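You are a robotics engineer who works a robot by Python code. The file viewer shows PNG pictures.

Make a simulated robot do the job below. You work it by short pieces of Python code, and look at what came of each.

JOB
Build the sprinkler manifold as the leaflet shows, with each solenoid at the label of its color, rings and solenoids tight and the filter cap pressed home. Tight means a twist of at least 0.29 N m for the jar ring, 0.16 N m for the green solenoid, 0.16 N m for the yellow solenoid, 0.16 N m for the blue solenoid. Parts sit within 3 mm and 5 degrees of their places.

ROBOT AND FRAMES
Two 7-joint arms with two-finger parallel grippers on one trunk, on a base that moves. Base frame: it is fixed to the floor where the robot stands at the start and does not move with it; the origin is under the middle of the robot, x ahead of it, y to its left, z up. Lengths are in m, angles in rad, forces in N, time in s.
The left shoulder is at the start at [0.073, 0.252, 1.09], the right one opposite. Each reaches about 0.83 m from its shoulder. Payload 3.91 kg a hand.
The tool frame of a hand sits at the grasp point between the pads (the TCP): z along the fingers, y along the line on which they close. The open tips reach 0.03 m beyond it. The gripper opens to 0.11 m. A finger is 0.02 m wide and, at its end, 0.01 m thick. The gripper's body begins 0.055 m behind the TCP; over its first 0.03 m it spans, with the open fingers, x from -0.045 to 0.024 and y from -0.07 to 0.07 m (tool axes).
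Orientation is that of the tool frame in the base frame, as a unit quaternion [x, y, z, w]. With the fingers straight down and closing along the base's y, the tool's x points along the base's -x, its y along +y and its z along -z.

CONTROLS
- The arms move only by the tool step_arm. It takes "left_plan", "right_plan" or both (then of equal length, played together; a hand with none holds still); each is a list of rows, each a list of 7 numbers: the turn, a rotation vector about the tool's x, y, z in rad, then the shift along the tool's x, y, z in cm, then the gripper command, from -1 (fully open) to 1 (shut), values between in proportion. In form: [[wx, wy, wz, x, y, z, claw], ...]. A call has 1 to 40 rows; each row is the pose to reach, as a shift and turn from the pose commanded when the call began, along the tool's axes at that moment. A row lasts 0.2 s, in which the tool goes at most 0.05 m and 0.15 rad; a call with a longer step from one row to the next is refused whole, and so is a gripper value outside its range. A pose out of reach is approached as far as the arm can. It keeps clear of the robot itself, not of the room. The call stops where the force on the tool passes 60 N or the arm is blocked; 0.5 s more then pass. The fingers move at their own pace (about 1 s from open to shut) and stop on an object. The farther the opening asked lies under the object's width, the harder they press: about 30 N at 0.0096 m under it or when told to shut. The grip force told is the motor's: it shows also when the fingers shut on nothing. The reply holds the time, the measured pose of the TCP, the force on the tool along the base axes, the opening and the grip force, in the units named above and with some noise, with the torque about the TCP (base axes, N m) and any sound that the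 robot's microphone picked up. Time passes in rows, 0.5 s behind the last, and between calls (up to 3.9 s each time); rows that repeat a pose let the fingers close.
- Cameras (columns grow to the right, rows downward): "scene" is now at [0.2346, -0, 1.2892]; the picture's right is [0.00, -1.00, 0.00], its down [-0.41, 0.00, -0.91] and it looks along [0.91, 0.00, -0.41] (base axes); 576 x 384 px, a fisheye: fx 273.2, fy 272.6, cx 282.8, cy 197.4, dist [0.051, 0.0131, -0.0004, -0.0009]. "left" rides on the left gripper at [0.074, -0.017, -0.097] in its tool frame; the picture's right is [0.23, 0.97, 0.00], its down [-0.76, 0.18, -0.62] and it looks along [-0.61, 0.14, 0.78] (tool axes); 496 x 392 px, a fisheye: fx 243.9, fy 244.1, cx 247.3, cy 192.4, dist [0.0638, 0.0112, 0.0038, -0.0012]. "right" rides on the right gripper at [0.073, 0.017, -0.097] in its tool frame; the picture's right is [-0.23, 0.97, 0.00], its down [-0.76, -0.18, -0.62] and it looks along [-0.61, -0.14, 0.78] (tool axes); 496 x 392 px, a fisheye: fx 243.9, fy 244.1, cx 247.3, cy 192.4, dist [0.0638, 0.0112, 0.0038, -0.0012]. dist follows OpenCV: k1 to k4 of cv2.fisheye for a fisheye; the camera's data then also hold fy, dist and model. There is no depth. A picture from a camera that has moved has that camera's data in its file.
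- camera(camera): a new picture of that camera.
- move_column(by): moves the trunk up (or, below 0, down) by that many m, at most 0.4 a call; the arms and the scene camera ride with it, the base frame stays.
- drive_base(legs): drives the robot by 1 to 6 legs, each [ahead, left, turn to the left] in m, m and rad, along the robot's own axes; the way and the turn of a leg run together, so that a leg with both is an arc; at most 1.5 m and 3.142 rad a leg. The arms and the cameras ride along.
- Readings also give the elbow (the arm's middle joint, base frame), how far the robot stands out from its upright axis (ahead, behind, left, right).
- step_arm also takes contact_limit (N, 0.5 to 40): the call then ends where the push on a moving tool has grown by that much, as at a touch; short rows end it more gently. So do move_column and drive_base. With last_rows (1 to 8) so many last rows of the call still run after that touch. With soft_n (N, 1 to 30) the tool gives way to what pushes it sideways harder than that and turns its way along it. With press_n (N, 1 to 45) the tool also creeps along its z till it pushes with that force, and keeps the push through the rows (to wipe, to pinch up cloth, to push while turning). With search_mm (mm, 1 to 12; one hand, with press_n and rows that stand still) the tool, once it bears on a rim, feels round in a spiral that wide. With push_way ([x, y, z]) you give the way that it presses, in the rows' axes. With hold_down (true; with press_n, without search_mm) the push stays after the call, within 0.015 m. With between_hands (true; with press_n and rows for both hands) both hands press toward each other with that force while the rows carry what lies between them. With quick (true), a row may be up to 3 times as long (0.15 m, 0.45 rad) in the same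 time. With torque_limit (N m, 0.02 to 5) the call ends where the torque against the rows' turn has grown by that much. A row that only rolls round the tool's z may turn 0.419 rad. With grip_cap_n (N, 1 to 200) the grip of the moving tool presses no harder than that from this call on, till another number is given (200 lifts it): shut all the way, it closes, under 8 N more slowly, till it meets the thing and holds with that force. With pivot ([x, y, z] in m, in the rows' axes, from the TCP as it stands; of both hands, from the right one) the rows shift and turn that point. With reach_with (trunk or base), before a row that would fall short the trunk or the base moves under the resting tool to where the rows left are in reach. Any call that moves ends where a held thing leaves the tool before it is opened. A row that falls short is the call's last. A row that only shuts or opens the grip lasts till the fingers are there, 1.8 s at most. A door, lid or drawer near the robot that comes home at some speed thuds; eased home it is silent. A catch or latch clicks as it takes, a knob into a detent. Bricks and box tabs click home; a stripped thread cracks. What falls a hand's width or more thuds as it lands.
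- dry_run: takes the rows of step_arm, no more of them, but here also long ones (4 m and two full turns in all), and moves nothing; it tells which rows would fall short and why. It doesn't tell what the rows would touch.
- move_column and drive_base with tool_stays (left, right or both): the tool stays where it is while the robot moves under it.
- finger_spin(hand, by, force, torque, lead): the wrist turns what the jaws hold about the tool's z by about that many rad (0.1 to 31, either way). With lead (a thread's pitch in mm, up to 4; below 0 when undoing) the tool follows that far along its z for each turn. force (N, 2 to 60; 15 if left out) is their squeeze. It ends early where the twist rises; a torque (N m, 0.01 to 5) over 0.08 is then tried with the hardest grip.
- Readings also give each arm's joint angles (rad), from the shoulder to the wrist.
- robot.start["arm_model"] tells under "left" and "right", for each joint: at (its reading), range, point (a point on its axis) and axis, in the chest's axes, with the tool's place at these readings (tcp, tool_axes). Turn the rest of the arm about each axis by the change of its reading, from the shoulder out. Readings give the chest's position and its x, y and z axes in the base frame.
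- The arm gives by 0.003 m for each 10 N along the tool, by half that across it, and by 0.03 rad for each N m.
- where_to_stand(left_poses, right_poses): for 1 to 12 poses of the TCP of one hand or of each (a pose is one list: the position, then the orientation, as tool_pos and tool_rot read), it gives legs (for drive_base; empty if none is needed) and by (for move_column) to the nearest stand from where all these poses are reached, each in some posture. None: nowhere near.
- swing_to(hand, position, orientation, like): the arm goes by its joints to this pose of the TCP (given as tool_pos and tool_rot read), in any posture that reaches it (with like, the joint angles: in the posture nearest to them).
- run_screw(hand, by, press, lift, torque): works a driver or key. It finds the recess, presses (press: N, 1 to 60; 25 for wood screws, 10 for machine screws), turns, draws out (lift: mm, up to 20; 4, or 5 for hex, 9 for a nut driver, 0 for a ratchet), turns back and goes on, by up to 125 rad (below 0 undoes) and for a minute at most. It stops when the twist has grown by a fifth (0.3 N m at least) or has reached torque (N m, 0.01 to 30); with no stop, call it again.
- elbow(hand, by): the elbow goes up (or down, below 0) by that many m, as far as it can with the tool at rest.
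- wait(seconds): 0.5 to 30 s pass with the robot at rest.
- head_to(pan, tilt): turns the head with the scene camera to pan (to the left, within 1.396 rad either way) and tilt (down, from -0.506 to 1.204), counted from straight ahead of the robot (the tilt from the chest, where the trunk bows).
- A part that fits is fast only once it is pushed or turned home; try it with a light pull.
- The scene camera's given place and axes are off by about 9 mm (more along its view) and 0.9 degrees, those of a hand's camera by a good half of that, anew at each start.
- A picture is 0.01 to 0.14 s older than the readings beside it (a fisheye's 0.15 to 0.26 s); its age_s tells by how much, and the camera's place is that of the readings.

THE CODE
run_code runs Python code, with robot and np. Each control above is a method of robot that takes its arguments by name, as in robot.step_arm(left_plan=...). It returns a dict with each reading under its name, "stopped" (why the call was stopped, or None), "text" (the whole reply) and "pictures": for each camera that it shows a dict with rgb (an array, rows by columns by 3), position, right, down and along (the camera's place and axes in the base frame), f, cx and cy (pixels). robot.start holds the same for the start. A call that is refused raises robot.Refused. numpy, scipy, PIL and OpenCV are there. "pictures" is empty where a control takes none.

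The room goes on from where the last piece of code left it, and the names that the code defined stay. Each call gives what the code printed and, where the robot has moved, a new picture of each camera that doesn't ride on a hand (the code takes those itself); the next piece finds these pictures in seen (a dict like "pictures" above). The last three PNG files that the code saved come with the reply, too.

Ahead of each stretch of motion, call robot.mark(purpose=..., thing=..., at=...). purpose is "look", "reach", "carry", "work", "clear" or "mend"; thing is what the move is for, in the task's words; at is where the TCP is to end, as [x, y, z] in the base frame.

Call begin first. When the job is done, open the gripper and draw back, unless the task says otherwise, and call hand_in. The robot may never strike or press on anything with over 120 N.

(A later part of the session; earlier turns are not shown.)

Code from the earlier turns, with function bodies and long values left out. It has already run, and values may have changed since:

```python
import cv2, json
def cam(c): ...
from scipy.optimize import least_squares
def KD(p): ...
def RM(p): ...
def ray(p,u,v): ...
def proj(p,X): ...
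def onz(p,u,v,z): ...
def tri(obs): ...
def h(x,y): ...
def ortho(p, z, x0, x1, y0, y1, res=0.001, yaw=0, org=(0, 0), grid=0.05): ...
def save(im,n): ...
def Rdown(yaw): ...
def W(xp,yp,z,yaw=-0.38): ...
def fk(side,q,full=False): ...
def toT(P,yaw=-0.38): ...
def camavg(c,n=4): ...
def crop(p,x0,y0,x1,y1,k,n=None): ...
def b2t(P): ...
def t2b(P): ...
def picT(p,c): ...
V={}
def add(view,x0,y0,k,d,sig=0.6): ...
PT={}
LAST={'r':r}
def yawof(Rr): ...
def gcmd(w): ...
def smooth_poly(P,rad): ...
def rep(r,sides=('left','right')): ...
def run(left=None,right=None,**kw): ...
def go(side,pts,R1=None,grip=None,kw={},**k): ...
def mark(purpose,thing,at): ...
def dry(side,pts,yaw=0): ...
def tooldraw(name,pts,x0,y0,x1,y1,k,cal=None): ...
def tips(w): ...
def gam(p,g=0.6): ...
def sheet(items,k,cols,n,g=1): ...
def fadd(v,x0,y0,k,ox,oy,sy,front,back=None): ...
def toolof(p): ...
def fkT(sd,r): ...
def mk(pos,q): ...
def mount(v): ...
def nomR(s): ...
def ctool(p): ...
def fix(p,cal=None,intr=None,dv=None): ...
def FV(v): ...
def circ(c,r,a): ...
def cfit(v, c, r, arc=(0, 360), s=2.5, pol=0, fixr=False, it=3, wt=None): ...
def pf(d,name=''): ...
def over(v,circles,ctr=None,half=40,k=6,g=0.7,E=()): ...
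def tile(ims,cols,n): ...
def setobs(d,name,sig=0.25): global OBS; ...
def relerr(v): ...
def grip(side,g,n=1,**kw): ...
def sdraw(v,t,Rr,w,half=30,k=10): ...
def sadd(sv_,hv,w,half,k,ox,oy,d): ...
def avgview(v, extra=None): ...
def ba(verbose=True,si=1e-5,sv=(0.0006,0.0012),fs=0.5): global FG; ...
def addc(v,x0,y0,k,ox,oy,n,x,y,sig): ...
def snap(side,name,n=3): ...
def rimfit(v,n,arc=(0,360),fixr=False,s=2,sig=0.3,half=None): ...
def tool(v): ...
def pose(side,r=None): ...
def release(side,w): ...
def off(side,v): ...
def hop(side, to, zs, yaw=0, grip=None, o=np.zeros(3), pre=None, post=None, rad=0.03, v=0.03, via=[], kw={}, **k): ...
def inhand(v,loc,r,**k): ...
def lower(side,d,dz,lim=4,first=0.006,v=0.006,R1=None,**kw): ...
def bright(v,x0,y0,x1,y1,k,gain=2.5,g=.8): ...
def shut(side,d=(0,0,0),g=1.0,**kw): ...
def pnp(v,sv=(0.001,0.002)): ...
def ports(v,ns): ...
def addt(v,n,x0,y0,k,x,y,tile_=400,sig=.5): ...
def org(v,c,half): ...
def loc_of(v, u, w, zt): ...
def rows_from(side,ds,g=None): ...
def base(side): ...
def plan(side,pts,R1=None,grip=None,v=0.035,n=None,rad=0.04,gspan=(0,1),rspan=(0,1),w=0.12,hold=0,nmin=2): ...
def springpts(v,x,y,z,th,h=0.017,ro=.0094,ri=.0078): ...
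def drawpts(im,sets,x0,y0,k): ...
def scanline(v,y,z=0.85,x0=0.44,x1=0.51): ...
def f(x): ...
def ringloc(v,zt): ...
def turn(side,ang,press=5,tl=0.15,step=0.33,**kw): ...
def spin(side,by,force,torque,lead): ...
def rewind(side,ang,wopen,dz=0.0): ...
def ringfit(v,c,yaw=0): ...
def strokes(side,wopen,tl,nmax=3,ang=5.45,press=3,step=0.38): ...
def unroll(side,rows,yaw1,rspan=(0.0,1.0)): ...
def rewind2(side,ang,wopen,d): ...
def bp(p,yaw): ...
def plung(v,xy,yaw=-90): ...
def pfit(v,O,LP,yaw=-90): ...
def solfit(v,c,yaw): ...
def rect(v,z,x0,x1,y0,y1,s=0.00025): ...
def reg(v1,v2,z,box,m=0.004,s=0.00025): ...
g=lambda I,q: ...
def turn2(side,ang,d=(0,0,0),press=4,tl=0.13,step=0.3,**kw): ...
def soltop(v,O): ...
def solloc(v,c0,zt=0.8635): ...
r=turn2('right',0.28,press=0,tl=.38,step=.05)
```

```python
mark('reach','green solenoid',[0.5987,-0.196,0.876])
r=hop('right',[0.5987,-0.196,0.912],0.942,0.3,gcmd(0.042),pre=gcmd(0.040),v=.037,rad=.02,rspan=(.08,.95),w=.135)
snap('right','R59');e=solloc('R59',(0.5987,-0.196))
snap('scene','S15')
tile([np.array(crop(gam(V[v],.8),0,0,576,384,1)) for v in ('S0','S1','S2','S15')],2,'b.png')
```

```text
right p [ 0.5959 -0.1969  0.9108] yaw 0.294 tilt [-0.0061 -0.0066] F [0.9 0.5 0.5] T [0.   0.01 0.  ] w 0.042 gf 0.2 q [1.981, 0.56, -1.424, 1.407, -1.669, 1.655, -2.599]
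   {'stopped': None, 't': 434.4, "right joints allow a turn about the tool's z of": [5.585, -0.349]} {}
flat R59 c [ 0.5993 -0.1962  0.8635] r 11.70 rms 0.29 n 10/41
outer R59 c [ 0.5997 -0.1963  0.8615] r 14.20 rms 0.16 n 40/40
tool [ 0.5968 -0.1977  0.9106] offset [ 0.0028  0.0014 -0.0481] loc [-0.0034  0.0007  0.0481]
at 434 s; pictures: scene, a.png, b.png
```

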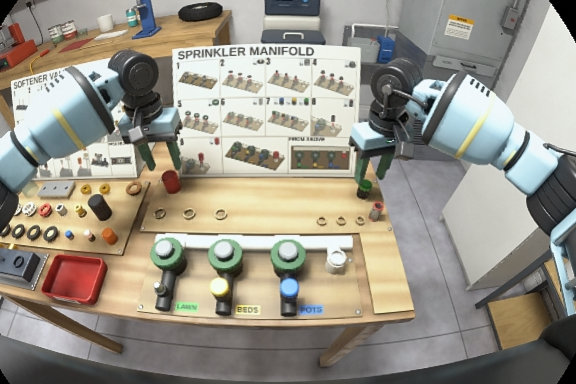

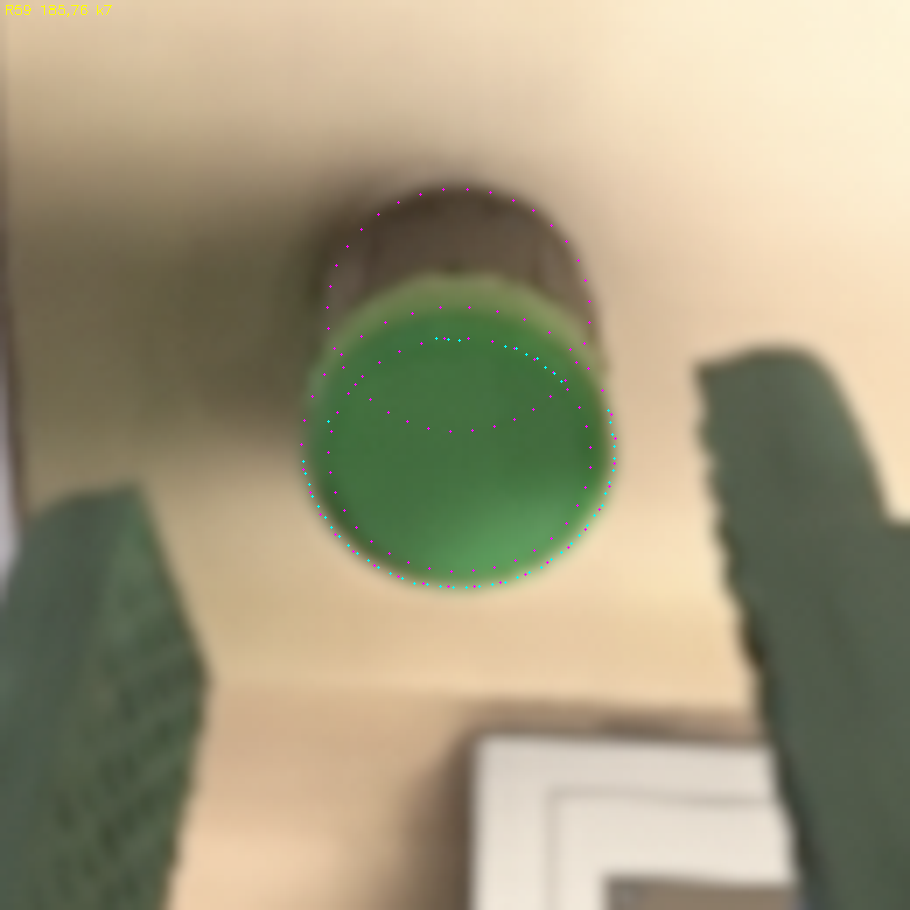

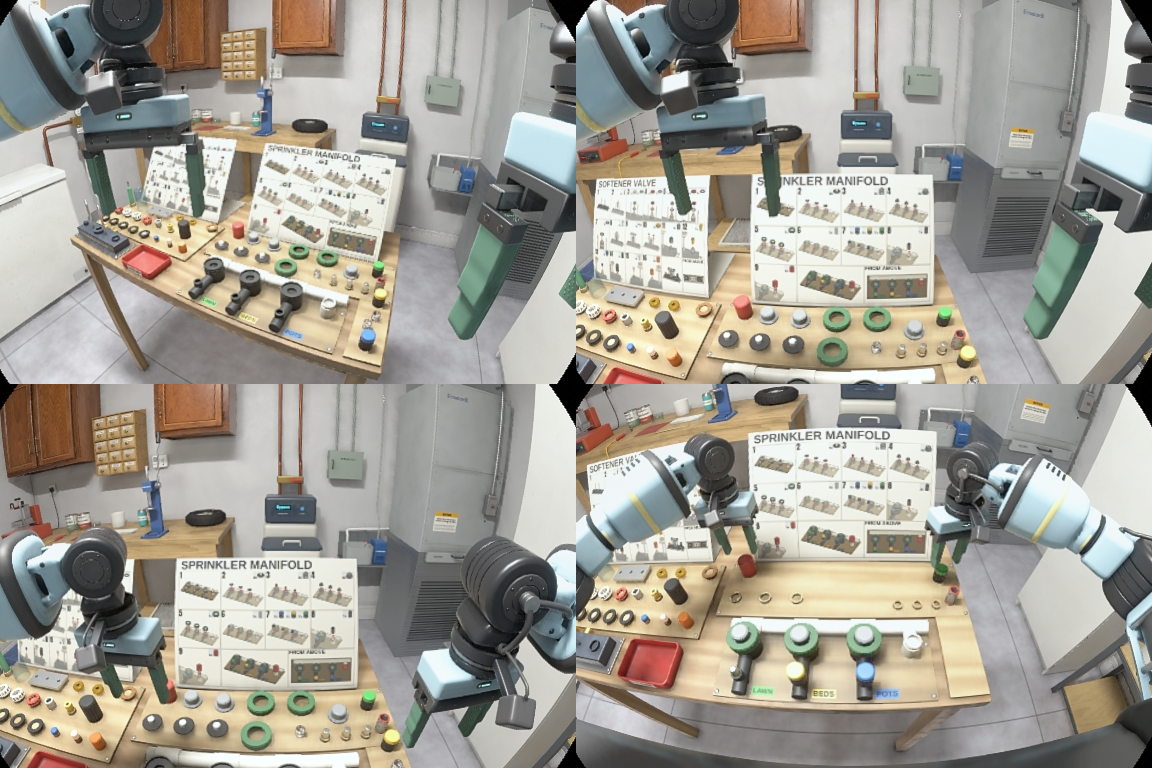

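```python
tg=np.array([0.5997,-0.1963,0.8760])-off('right','R59');print(tg)
r=go('right',[tg+[0,0,.024],tg],0.3,kw=dict(contact_limit=4),v=.012,rad=.005,rspan=(0,.4))
snap('right','R60');e=solloc('R60',(0.5997,-0.1963))
```

```text
[ 0.5988 -0.1955  0.8762]
right p [ 0.5992 -0.1954  0.8745] yaw 0.294 tilt [0.0023 0.0052] F [ 0.6 -0.4 -0.2] T [-0.01  0.02 -0.02] w 0.042 gf 0.1 q [1.927, 0.553, -1.442, 1.391, -1.709, 1.588, -2.609]
   {'stopped': None, 't': 436.1, "right joints allow a turn about the tool's z of": [5.585, -0.349]} {}
flat R60 c [ 0.5983 -0.196   0.8635] r 11.70 rms 0.50 n 17/40
outer R60 c [ 0.5977 -0.1957  0.8615] r 14.20 rms 0.27 n 28/40
tool [ 0.6001 -0.1948  0.8744] offset [-0.0022 -0.0011 -0.0119] loc [ 0.0024 -0.0005  0.0119]
at 436 s; pictures: scene, a.png
```

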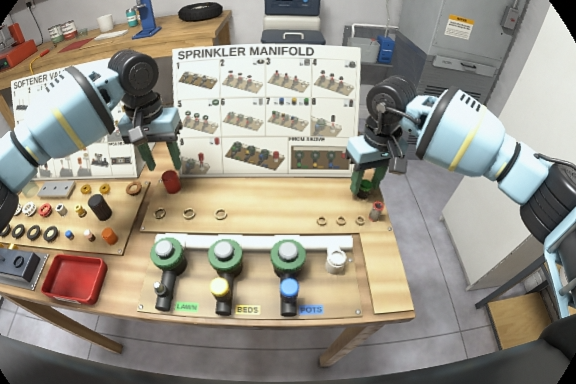

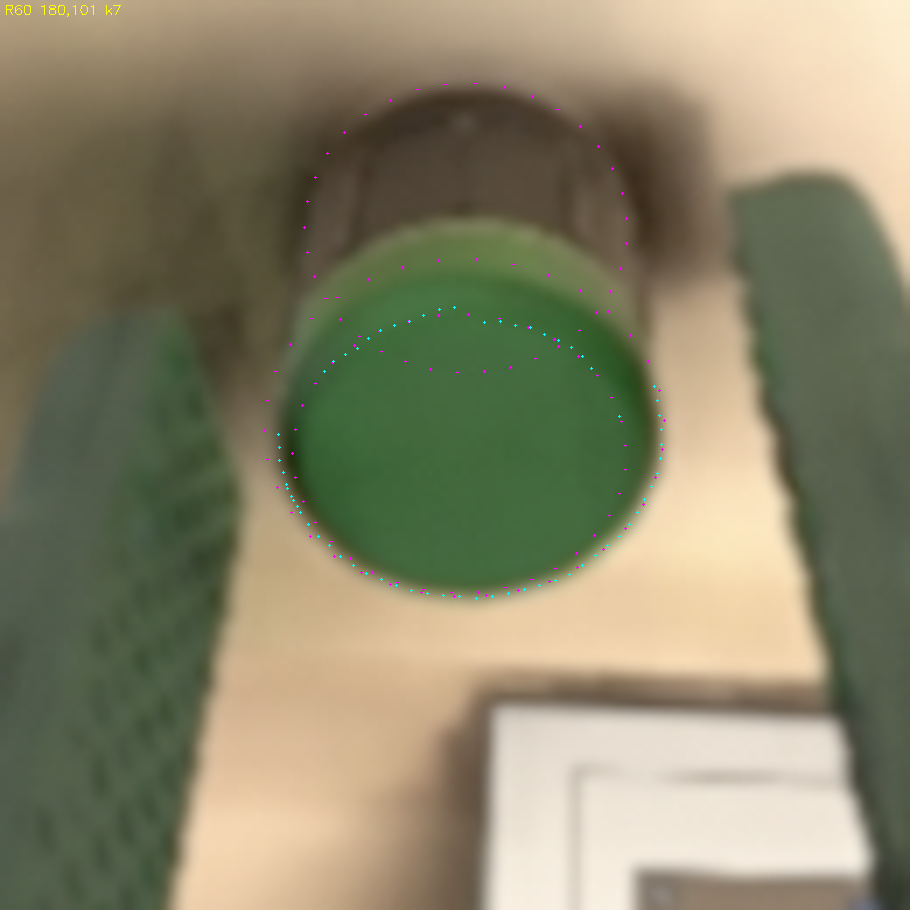

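```python
r=shut('right',(-0.0016,-0.0007,0),grip_cap_n=200)
snap('right','R61');LS=ctool(V['R61'])[0][2]*.5+pose('right')[0][2]*.5-0.8285;print('LS',LS)
if 0.025<r['right_grip_width']<0.03:
    mark('carry','green solenoid',[0.3605,0.1857,0.904])
    p0=pose('right')[0]
    rr=plan('right',[[p0[0],p0[1],0.953],[0.3605,0.1157,0.953]],1.4,v=.037,rad=.04,rspan=(.15,.95))
    print(robot.dry_run(right_plan=rr)['text'])
    r=run(right=rr)
```

```text
right p [ 0.598  -0.1972  0.8754] yaw 0.294 tilt [0.003  0.0033] F [-0.4  0.8  1.1] T [-0.03 -0.03  0.  ] w 0.0267 gf 30.2 q [1.927, 0.559, -1.44, 1.398, -1.709, 1.588, -2.608]
   {'stopped': None, 't': 437.0, "right joints allow a turn about the tool's z of": [5.585, -0.349]} {}
LS 0.04692046679776729
every row is in reach
right p [0.3593 0.1135 0.9558] yaw 1.406 tilt [-0.0011  0.0084] F [ 0.  -0.3 -0.6] T [ 0.01 -0.03 -0.02] w 0.0267 gf 29.6 q [2.046, -0.101, -1.433, 1.71, -1.587, 1.709, -2.742]
   {'stopped': None, 't': 440.7, "right joints allow a turn about the tool's z of": [5.76, -0.175]} {}
at 441 s; pictures: scene
```

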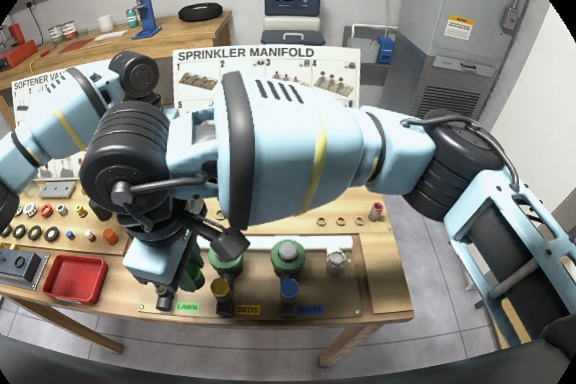

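```python
r=robot.drive_base(legs=[[0.0,0.07,0.0]],tool_stays='left');LAST['r']=r;rep(r)
print(r['robot x, y, heading'])
snap('right','R62');t=ctool(V['R62'])[0];print(t)
tile([over('R62',[(PT['O1'],0.0097),(PT['O1'],0.0073),(t-[0,0,LS],0.014),(t-[0,0,0.0135],0.0142),(PT['O2']*[1,1,0]+[0,0,.89],0.0117)],ctr=PT['O1']+[0,0.0,0.0],half=95,k=6,g=.55)],1,'a.png')
```

```text
left p [0.6176 0.2345 0.925 ] yaw 0.009 tilt [ 0.0028 -0.0035] F [-0.  -0.7  0.1] T [-0.01  0.    0.03] w 0.0496 gf 0.0 q [1.962, 0.435, -1.346, 1.271, 1.415, -1.702, 0.82]
right p [0.3597 0.1859 0.9555] yaw 1.404 tilt [0.0008 0.0044] F [-0.1  0.7 -1. ] T [ 0.03 -0.01 -0.01] w 0.0267 gf 29.4 q [2.046, -0.099, -1.433, 1.71, -1.587, 1.709, -2.742]
   {'stopped': None, 't': 442.6} {}
[0.3196, 0.2241, -0.431]
[0.3606 0.1865 0.9555]
at 443 s; pictures: scene, a.png
```

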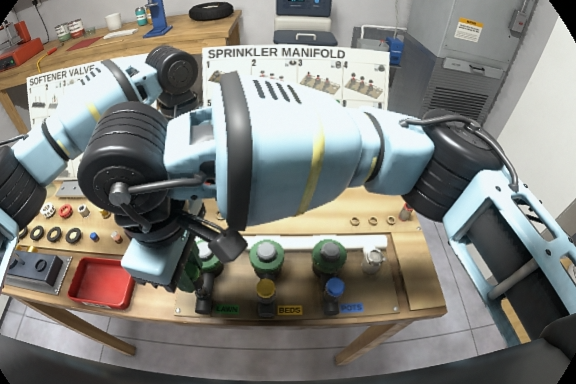

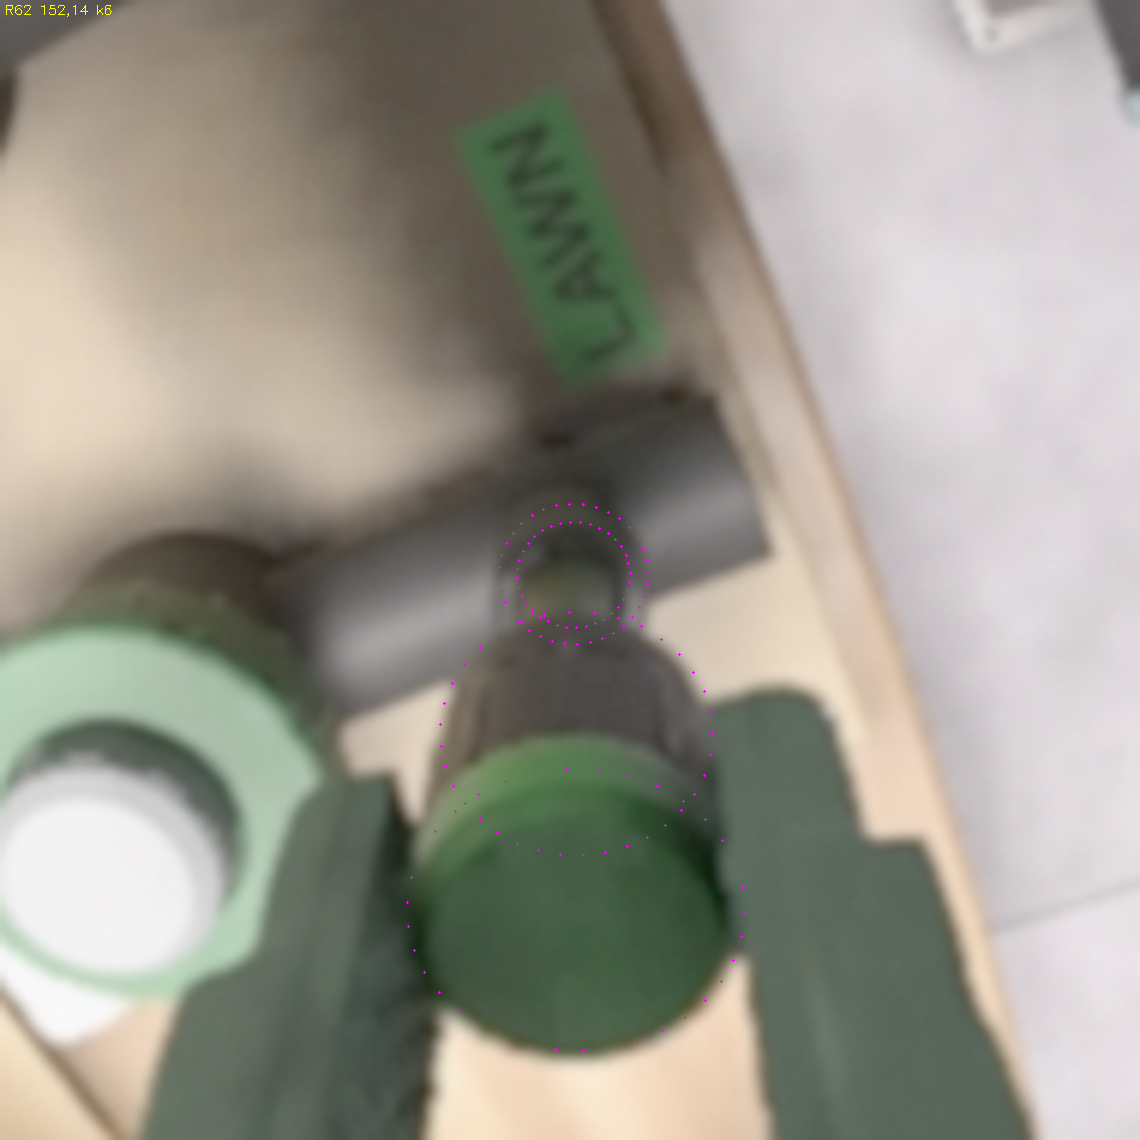

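```python
print(reg('L46','R62',0.8285,(0.335,0.356,0.125,0.169),s=0.0001,m=0.004))
v='R62';t,Rr=tool(v);y_=np.degrees(yawof(Rr))+180
a=cfit(v,[0.4256,0.187,0.892],0.0128,pol=-1,s=4,fixr=False,arc=(150,400));pf(a,'dome V1')
a2=cfit('R57',[0.4256,0.0806,0.892],0.0128,pol=-1,s=4,fixr=False,arc=(130,310));pf(a2,'dome V2 in R57')
g=cfit(v,[0.4256,0.187,0.875],0.0285,pol=-1,s=4,fixr=True,arc=(190,310));pf(g,'ring V1')
g2=cfit('R57',[0.4256,0.0806,0.875],0.0285,pol=-1,s=4,fixr=True,arc=(190,290));pf(g2,'ring V2 in R57')
b=cfit(v,t-[0,0,LS],0.014,pol=1,s=2,arc=(y_-70,y_+70),fixr=True);pf(b,'base');print(Rr.inv().apply(b['c']-t))
o=cfit(v,t-[0,0,LS-0.033],0.0142,pol=0,s=3,arc=(y_+130,y_+235),fixr=True);print('far',Rr.inv().apply(o['c']-t))
g_=lambda I,q:((I/255.)**q*255).astype(np.uint8)
A=rect('R57',0.8628,0.33,0.39,0.0806-0.03,0.0806+0.03,0.0001);B=rect('R62',0.8628,0.33,0.39,0.1857-0.03,0.1857+0.03,0.0001)
for I in (A,B): cv2.circle(I,(300,306),97,(255,0,255),1)
tile([g_(A,.5),g_(B,.5)],2,'a.png')
```

```text
(array([0.0021, 0.0034]), 0.8861117362976074)
dome V1 R62 c [0.4256 0.1874 0.892 ] r 15.33 rms 0.16 n 49/50
dome V2 in R57 R57 c [0.4252 0.0796 0.892 ] r 12.37 rms 0.01 n 34/36
ring V1 R62 c [0.4284 0.1894 0.875 ] r 28.50 rms 0.32 n 18/24
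ring V2 in R57 R57 c [0.4258 0.0805 0.875 ] r 28.50 rms 0.63 n 10/20
base R62 c [0.361  0.1868 0.9086] r 14.00 rms 0.16 n 20/28
[-0.0001 -0.0004  0.0469]
far [-0.0262  0.0066  0.0141]
at 443 s; pictures: a.png
```

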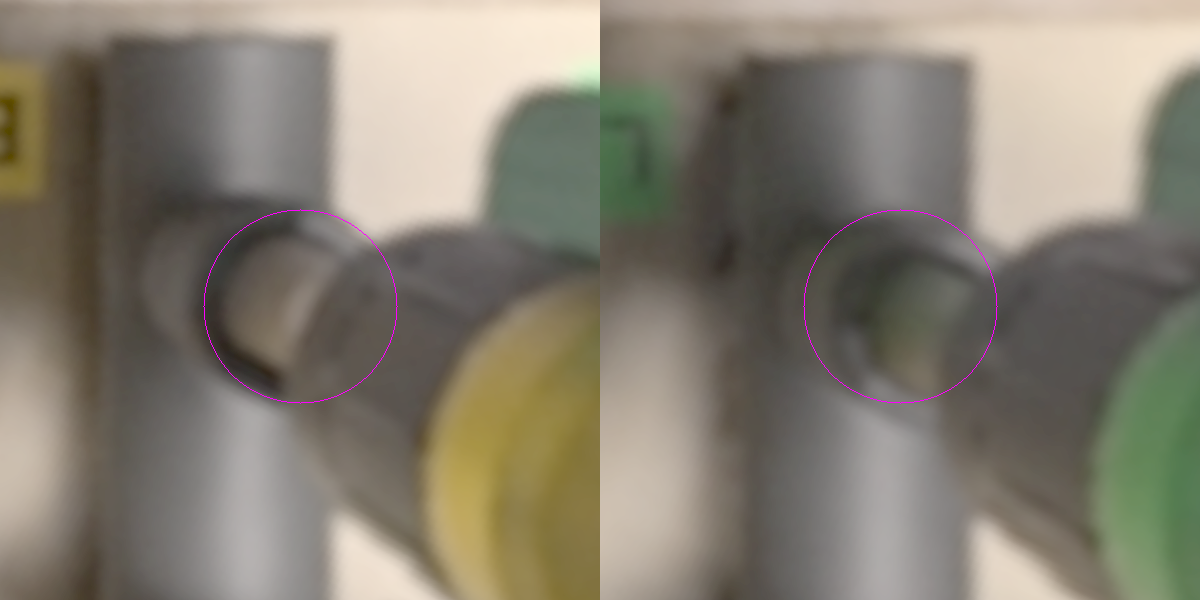

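```python
OD=np.array([0.0022,0.0035,0])
r=lower('right',(0.0018,0.0026),0.054,lim=3,first=0.016,v=0.008)
p=pose('right')[0]; print('solenoid bottom',p[2]-LS)
snap('right','R63');t=ctool(V['R63'])[0];print(t)
print(reg('R62','R63',0.8285,(0.339,0.359,0.135,0.172),s=0.0001,m=0.003))
tile([over('R63',[(PT['O1']+OD,0.0097),(t-[0,0,LS],0.014)],half=55,k=9,g=.5)],1,'a.png')
```

```text
right p [0.3622 0.1875 0.9112] yaw 1.406 tilt [0.0005 0.0072] F [ 0.7 -0.4  0.6] T [ 0.01 -0.03 -0.02] w 0.0267 gf 29.9 q [1.983, -0.099, -1.508, 1.703, -1.66, 1.648, -2.752]
   {'stopped': "stopped in row 9 (right hand): the force on the tool changed by as much as was asked; the commanded pose now lies on the row's line, as far along as the tool got", 't': 445.5, "right joints allow a turn about the tool's z of": [5.76, -0.175], 'stopped in row 9 (right hand)': "the force on the tool changed by as much as was asked; the commanded pose now lies on the row's line, as far along as the tool got"} {}
solenoid bottom 0.8642795332022327
[0.3616 0.1877 0.9111]
(array([-0.0008, -0.003 ]), 0.8958289623260498)
at 445 s; pictures: scene, a.png
```

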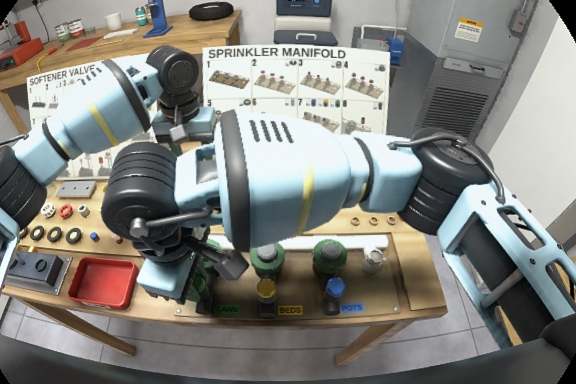

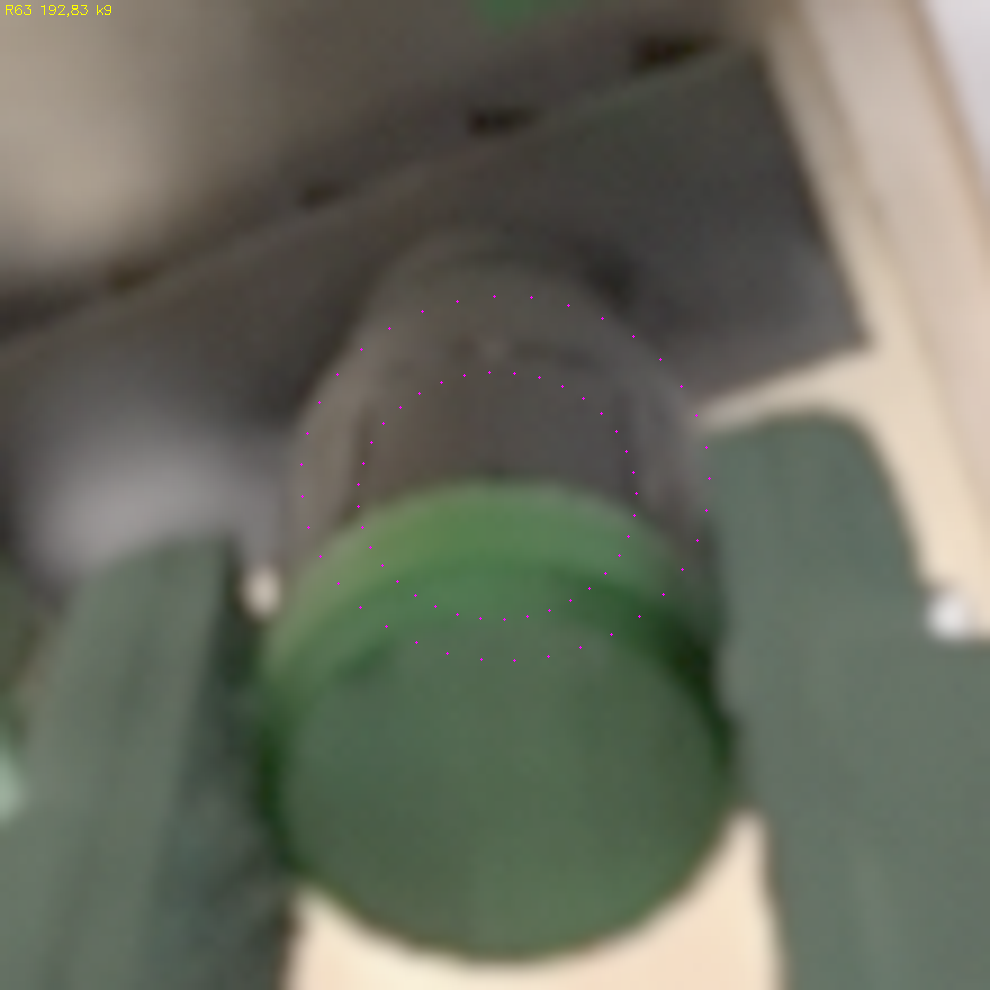

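```python
snap('right','R64');t=ctool(V['R64'])[0];print(t)
print(reg('R62','R64',0.8285,(0.339,0.359,0.135,0.172),s=0.0001,m=0.006))
print(reg('L46','R64',0.8285,(0.335,0.356,0.130,0.169),s=0.0001,m=0.005))
A=rect('R58',0.8435,0.32,0.40,0.0806-0.04,0.0806+0.04,0.000125);B=rect('R64',0.8435,0.32,0.40,0.1857-0.04,0.1857+0.04,0.000125)
tile([g_(A,.5),g_(B,.5)],2,'a.png')
print(V['R62'].keys(), V['R62']['position'],V['R63']['position'],V['R64']['position'])
```

```text
[0.3616 0.1877 0.9111]
(array([-0.0008, -0.0031]), 0.9078445434570312)
(array([0.0013, 0.0003]), 0.9130240678787231)
dict_keys(['position', 'right', 'down', 'along', 'f', 'cx', 'cy', 'fy', 'dist', 'model', 'age_s', 'rgb', 'cam', 'w', 'tool', 'pos0', 'R0']) [0.3319 0.1163 1.0526] [0.3329 0.1173 1.0081] [0.3329 0.1173 1.0081]
at 445 s; pictures: a.png
```

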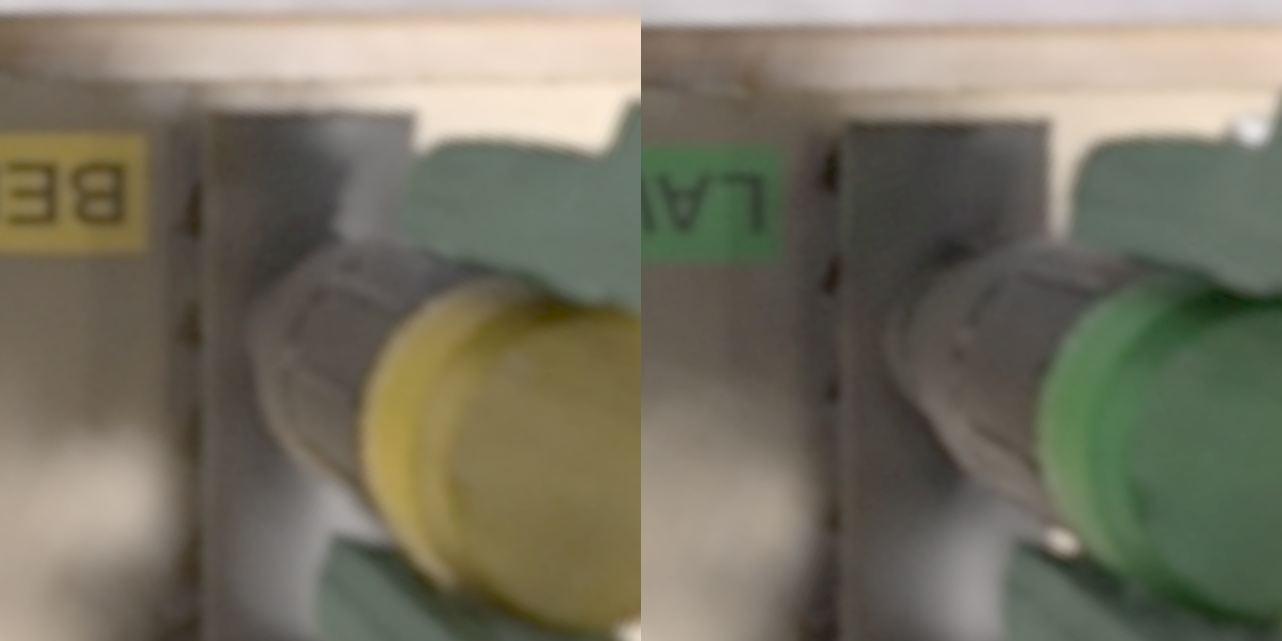

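```python
d=np.array([-0.0001,-0.0023,0])
r=run(right=rows_from('right',[d*.6+[0,0,.0006],d+[0,0,.0003],d+[0,0,-.002],d+[0,0,-.0045],d+[0,0,-.007]]),contact_limit=3)
p=pose('right')[0]; print('solenoid bottom',p[2]-LS)
snap('right','R65');t=ctool(V['R65'])[0];print(t)
dd,sc=reg('R64','R65',0.8285,(0.339,0.359,0.135,0.168),s=0.0001,m=0.004);print(dd,sc,'offset port-sol',np.array([0.3619,0.1858])+dd-(t[:2]+[0.0004,0.0004]))
tile([over('R65',[(t-[0,0,LS],0.014)],half=55,k=9,g=.5)],1,'a.png')
```

```text
right p [0.3615 0.1844 0.9083] yaw 1.406 tilt [0.0005 0.0072] F [0.1 0.4 0.2] T [ 0.03 -0.01 -0.03] w 0.0267 gf 30.0 q [1.977, -0.093, -1.515, 1.712, -1.667, 1.642, -2.751]
   {'stopped': "stopped in row 5 (right hand): the force on the tool changed by as much as was asked; the commanded pose now lies on the row's line, as far along as the tool got", 't': 447.1, "right joints allow a turn about the tool's z of": [5.76, -0.175], 'stopped in row 5 (right hand)': "the force on the tool changed by as much as was asked; the commanded pose now lies on the row's line, as far along as the tool got"} {}
solenoid bottom 0.8613795332022327
[0.3612 0.1851 0.9077]
[-0.0003 -0.0003] 0.9441438913345337 offset port-sol [ 0. -0.]
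at 447 s; pictures: scene, a.png
```

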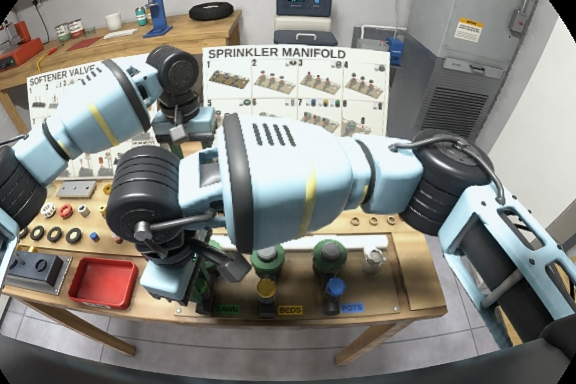

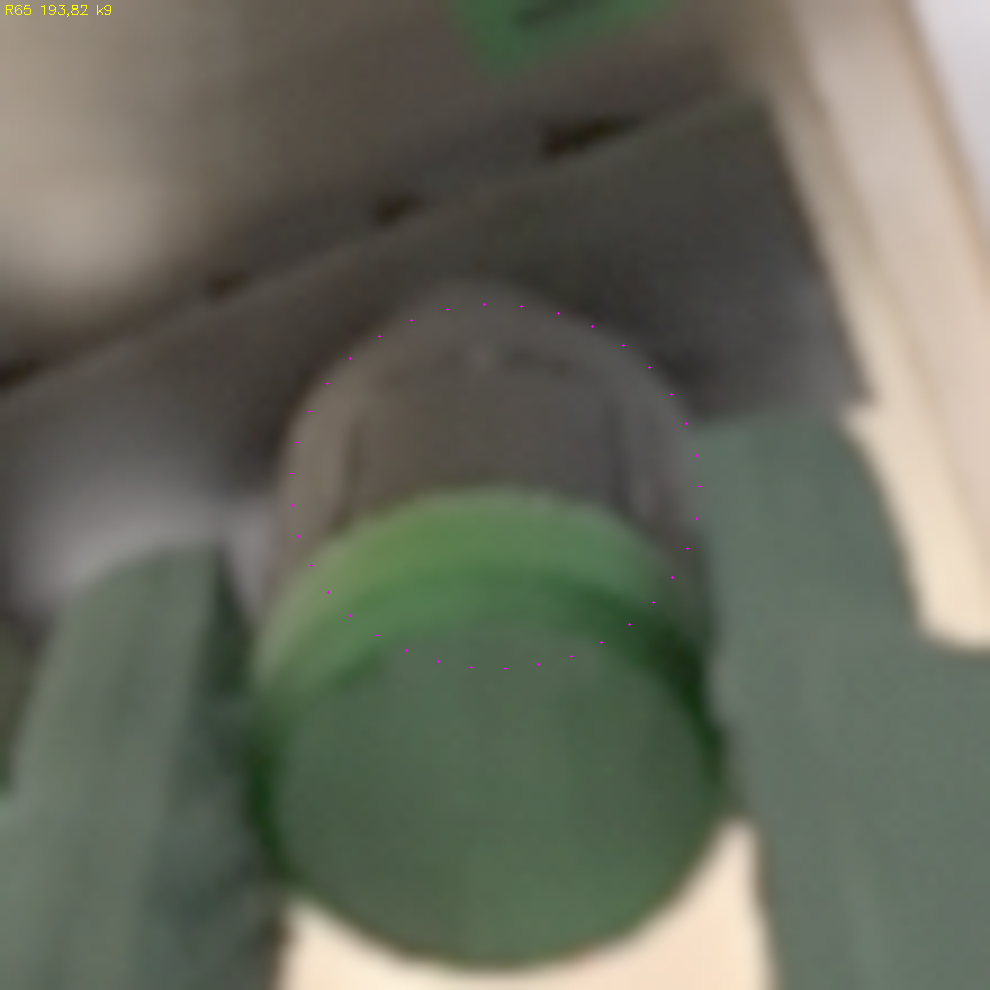

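```python
txt=robot.dry_run(right_plan=[[0,0,float(x),0,0,0,1.0] for x in np.linspace(.36,5.5,16)])['text'];print(txt)
if 'every row' in txt:
    mark('work','green solenoid',[0.3612,0.1851,0.903])
    r=turn2('right',5.5,press=4,tl=.14,step=.36)
    print('solenoid bottom',pose('right')[0][2]-LS)
```

```text
every row is in reach
right p [0.3614 0.1868 0.9063] yaw 2.184 tilt [0.003  0.0033] F [1.9 1.2 2.1] T [-0.02 -0.07  0.02] w 0.0267 gf 30.0 q [1.703, -0.141, -1.286, 1.707, -1.922, 1.934, 2.686]
   {'stopped': None, 't': 451.4, "right joints allow a turn about the tool's z of": [0.349, -5.76]} {}
solenoid bottom 0.8593795332022327
at 451 s; pictures: scene
```

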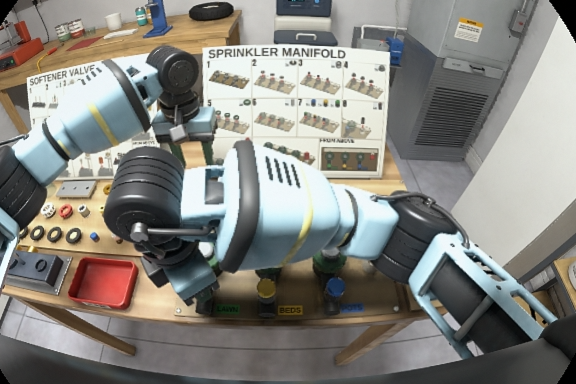

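```python
print(b2t(LAST['r']['right_elbow']))
r=rewind2('right',5.5,0.037,np.array([0.0002,0.0002,0.0010]))
r=turn2('right',5.5,press=3,tl=.14,step=.36)
if not r['stopped']:
    r=rewind2('right',5.5,0.037,np.array([0,0,0.0012]))
    r=turn2('right',5.5,press=3,tl=.14,step=.33)
```

```text
[ 0.3789 -0.1077  0.9931]
right p [0.3609 0.1847 0.9078] yaw 1.410 tilt [-0.0024  0.0068] F [-0.1 -0.4  0.3] T [0.01 0.   0.05] w 0.0273 gf 30.4 q [2.03, -0.091, -1.566, 1.707, -1.616, 1.581, -2.754]
   {'stopped': None, 't': 456.1, "right joints allow a turn about the tool's z of": [5.76, -0.175]} {}
right p [0.3608 0.1838 0.9057] yaw 2.187 tilt [0.001  0.0039] F [-0.2  0.   2.2] T [-0.02  0.01  0.02] w 0.0273 gf 29.6 q [1.857, -0.106, -1.422, 1.707, -1.773, 1.765, 2.728]
   {'stopped': None, 't': 460.4, "right joints allow a turn about the tool's z of": [0.349, -5.76]} {}
right p [0.3605 0.1844 0.9066] yaw 1.410 tilt [-0.0039  0.008 ] F [-0.7  0.1 -0.3] T [ 0.04 -0.01  0.04] w 0.027 gf 29.6 q [2.03, -0.089, -1.567, 1.707, -1.614, 1.578, -2.756]
   {'stopped': None, 't': 464.7, "right joints allow a turn about the tool's z of": [5.76, -0.175]} {}
right p [0.3612 0.1847 0.9049] yaw 2.187 tilt [0.0035 0.0053] F [2.4 1.1 3.3] T [-0.01 -0.13  0.02] w 0.0269 gf 29.8 q [1.854, -0.105, -1.421, 1.709, -1.777, 1.765, 2.726]
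   {'stopped': None, 't': 469.1, "right joints allow a turn about the tool's z of": [0.349, -5.76]} {}
at 469 s; pictures: scene
```

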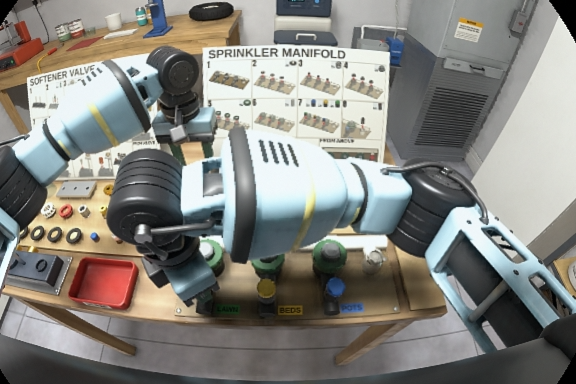

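```python
r=rewind2('right',5.4,0.037,np.array([0.0002,0,0.0012]))
r=turn2('right',5.4,press=3,tl=.12,step=.24)
```

```text
right p [0.3604 0.1843 0.9039] yaw 1.307 tilt [0.0008 0.0072] F [0.3 0.  0.3] T [0.01 0.   0.06] w 0.0273 gf 30.5 q [2.028, -0.087, -1.569, 1.712, -1.621, 1.576, -2.651]
   {'stopped': None, 't': 473.5, "right joints allow a turn about the tool's z of": [5.76, -0.349]} {}
right p [0.3621 0.1846 0.9048] yaw -0.828 tilt [-0.0027  0.0067] F [ 0.7 -0.4  2. ] T [ 0.05 -0.06 -0.11] w 0.0266 gf 30.4 q [1.983, -0.093, -1.532, 1.705, -1.658, 1.623, -0.522]
   {'stopped': 'stopped in row 11 (right hand): the torque grew by the amount asked; the commanded pose is now the measured one', 't': 476.2, "right joints allow a turn about the tool's z of": [3.491, -2.443], 'stopped in row 11 (right hand)': 'the torque grew by the amount asked; the commanded pose is now the measured one'} {}
at 476 s; pictures: scene
```

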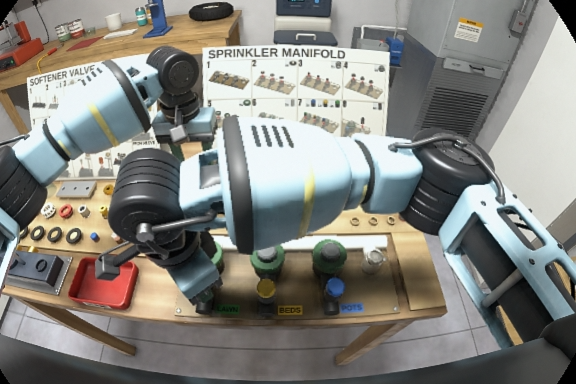

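```python
r=turn2('right',0.28,press=0,tl=.38,step=.05)
Fc=np.array([0.4245,-0.1105,0.862])
vs=[]
for v in V:
    if V[v]['cam']=='scene': continue
    p=FV(v);u=proj(p,Fc);dist=np.linalg.norm(Fc-p['position'])
    if 25<u[0]<470 and 25<u[1]<260 and dist<0.26 and (Fc-p['position'])@p['along']>0: vs.append((v,np.round(u),round(dist,3)))
print(vs)
ims=[over(v,[(Fc,0.011)],half=36,k=5,g=1.0) for v,_,_ in vs][:20]
tile(ims,5,'a.png')
```

```text
right p [0.3618 0.1845 0.9048] yaw -1.088 tilt [0.0006 0.0019] F [ 2.2 -2.4  1.2] T [-0.01 -0.04  0.3 ] w 0.0266 gf 30.2 q [1.976, -0.094, -1.527, 1.705, -1.667, 1.634, -0.26]
   {'stopped': None, 't': 479.0, "right joints allow a turn about the tool's z of": [3.316, -2.618]} {}
[('L12', array([131.,  99.]), np.float64(0.179)), ('L13', array([120., 109.]), np.float64(0.166)), ('R5', array([417.,  80.]), np.float64(0.161)), ('R6', array([460., 106.]), np.float64(0.132)), ('R7', array([459., 104.]), np.float64(0.132)), ('R9', array([ 42., 188.]), np.float64(0.258)), ('R10', array([ 41., 188.]), np.float64(0.259)), ('R11', array([ 42., 188.]), np.float64(0.258)), ('R12', array([ 32., 194.]), np.float64(0.249)), ('R13', array([402., 129.]), np.float64(0.166)), ('R14', array([425., 163.]), np.float64(0.138)), ('R15', array([136., 149.]), np.float64(0.196)), ('R16', array([133., 163.]), np.float64(0.186)), ('R17', array([138., 171.]), np.float64(0.191)), ('R18', array([134., 172.]), np.float64(0.187)), ('R19', array([134., 172.]), np.float64(0.187)), ('R23', array([139., 148.]), np.float64(0.203)), ('R24', array([128., 163.]), np.float64(0.181)), ('R25', array([126., 166.]), np.float64(0.18)), ('R28', array([140., 146.]), np.float64(0.2)), ('R29', array([129., 164.]), np.float64(0.187)), ('R30', array([130., 167.]), np.float64(0.185)), ('R31',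 array([126., 172.]), np.float64(0.178)), ('R32', array([66., 94.]), np.float64(0.175)), ('R33', array([ 27., 110.]), np.float64(0.155)), ('R34', array([ 30., 110.]), np.float64(0.153)), ('R35', array([342., 203.]), np.float64(0.221)), ('R36', array([346., 216.]), np.float64(0.208)), ('R37', array([350., 225.]), np.float64(0.202)), ('R38', array([ 88., 148.]), np.float64(0.179)), ('R39', array([ 72., 169.]), np.float64(0.16)), ('R40', array([ 72., 169.]), np.float64(0.16)), ('R44', array([282., 246.]), np.float64(0.224)), ('R47', array([111., 105.]), np.float64(0.209)), ('R48', array([111., 105.]), np.float64(0.209)), ('R49', array([ 89., 122.]), np.float64(0.184)), ('R50', array([ 92., 123.]), np.float64(0.183)), ('R51', array([394.,  26.]), np.float64(0.158)), ('R54', array([430.,  49.]), np.float64(0.176)), ('R55', array([470.,  67.]), np.float64(0.148)), ('R56', array([470.,  67.]), np.float64(0.148))]
at 479 s; pictures: scene, a.png
```

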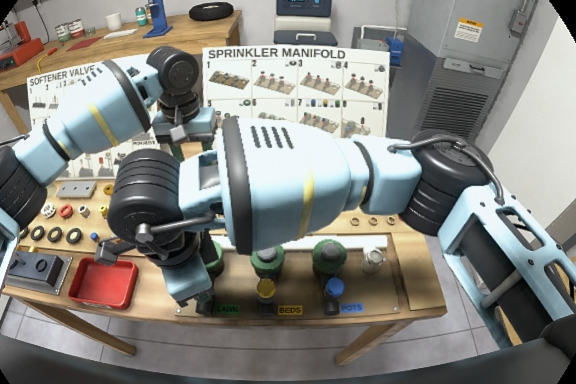

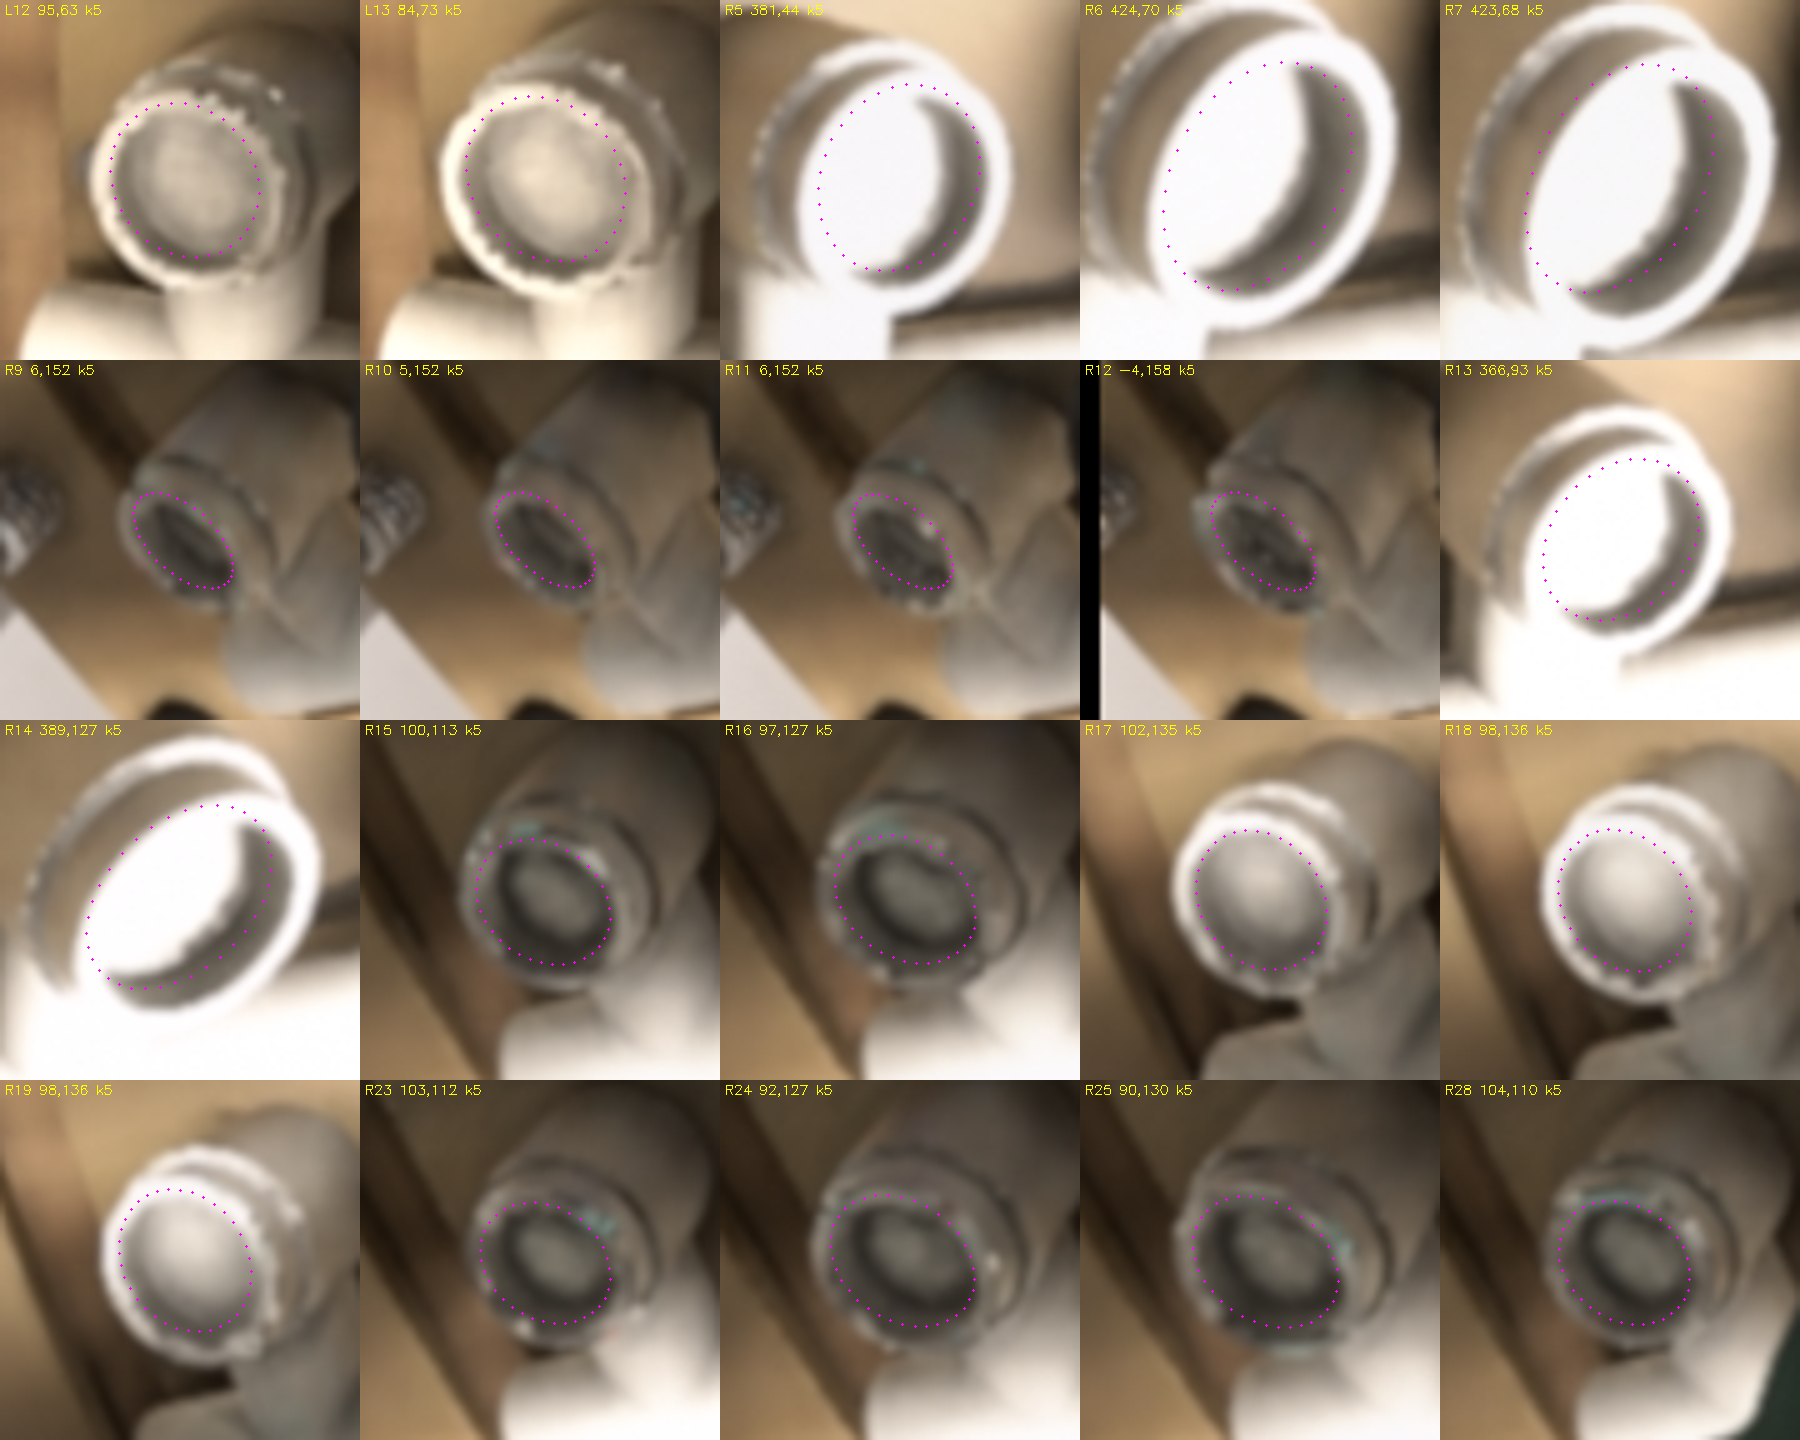

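```python
def jointcirc(views,c,r,pol,half=70,s=3.5,side=0):
    c=np.array(c,float);out=[]
    for v in views:
        C=FV(v)['position'];az=np.degrees(np.arctan2(c[1]-C[1],c[0]-C[0]))+side
        d=cfit(v,c,r,pol=pol,s=s,arc=(az-half,az+half),fixr=True);out.append((v,d['E']))
    def f(x):
        res=[]
        for v,E in out:
            p=FV(v);P=np.array([onz(p,u,w,x[2]) for u,w in E]);res.append((np.hypot(P[:,0]-x[0],P[:,1]-x[1])-x[3])/0.0003)
        return np.concatenate(res)
    so=least_squares(f,[*c,r],loss='cauchy',x_scale=1e-3);print(so.x,np.median(abs(so.fun))*.3)
    return so.x
x=jointcirc(['L12','L13','R5','R6','R13','R14','R17','R18','R19'],[0.4248,-0.1105,0.863],0.0113,1,half=85)
x2=jointcirc(['L12','L13','R5','R6','R13','R14','R17','R18','R19'],x[:3],0.0138,-1,half=85,s=2)
ims=[over(v,[(x[:3],x[3]),(x[:3],x2[3]),(x[:3]-[0,0,.008],x[3]),(x[:3]-[0,0,.008],0.016)],half=44,k=6,g=1.3) for v in ('L13','R5','R6','R13','R14','R18')]
tile(ims,3,'a.png')
ims=[over(v,[(np.array([0.5345,-0.2081,0.8665]),0.0105),(np.array([0.5345,-0.2081,0.8285]),0.0105)],ctr=np.array([0.5345,-0.2081,0.85]),half=44,k=6,g=.8) for v in ('R54','R55','R33','R59','R60','R38')]
tile(ims,3,'b.png')
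```

```text
[ 0.4259 -0.1099  0.8629  0.0113] 0.33050449487896827
Traceback (most recent call last):
  File "code181", line 14, in <module>
    x2=jointcirc(['L12','L13','R5','R6','R13','R14','R17','R18','R19'],x[:3],0.0138,-1,half=85,s=2)
  File "code181", line 5, in jointcirc
    d=cfit(v,c,r,pol=pol,s=s,arc=(az-half,az+half),fixr=True);out.append((v,d['E']))
  File "code22", line 23, in cfit
    so=least_squares(f,[c[0],c[1],r],loss='cauchy',f_scale=0.25,x_scale=1e-3)
  File "code22", line 22, in f
    an=np.arctan2(P[:,1]-x[1],P[:,0]-x[0]);return ((proj(p,circ([x[0],x[1],c[2]],r if fixr else x[2],an))-E)*NN).sum(1)
                  ~^^^^^
IndexError: too many indices for array: array is 1-dimensional, but 2 were indexed
at 479 s; pictures: none, as the robot has not moved
```

```python
FC=x[:3].copy()
ims=[over(v,[(FC,0.0113),(FC,0.0140),(FC-[0,0,.008],0.0113),(FC-[0,0,.008],0.016)],half=44,k=6,g=1.3) for v in ('L13','R5','R6','R13','R14','R18')]
tile(ims,3,'a.png')
ims=[over(v,[(np.array([0.5345,-0.2081,0.8665]),0.0105),(np.array([0.5345,-0.2081,0.8285]),0.0105)],ctr=np.array([0.5345,-0.2081,0.85]),half=44,k=6,g=.8) for v in ('R54','R55','R33','R59','R60','R38')]
tile(ims,3,'b.png')
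```

```text
at 479 s; pictures: a.png, b.png
```

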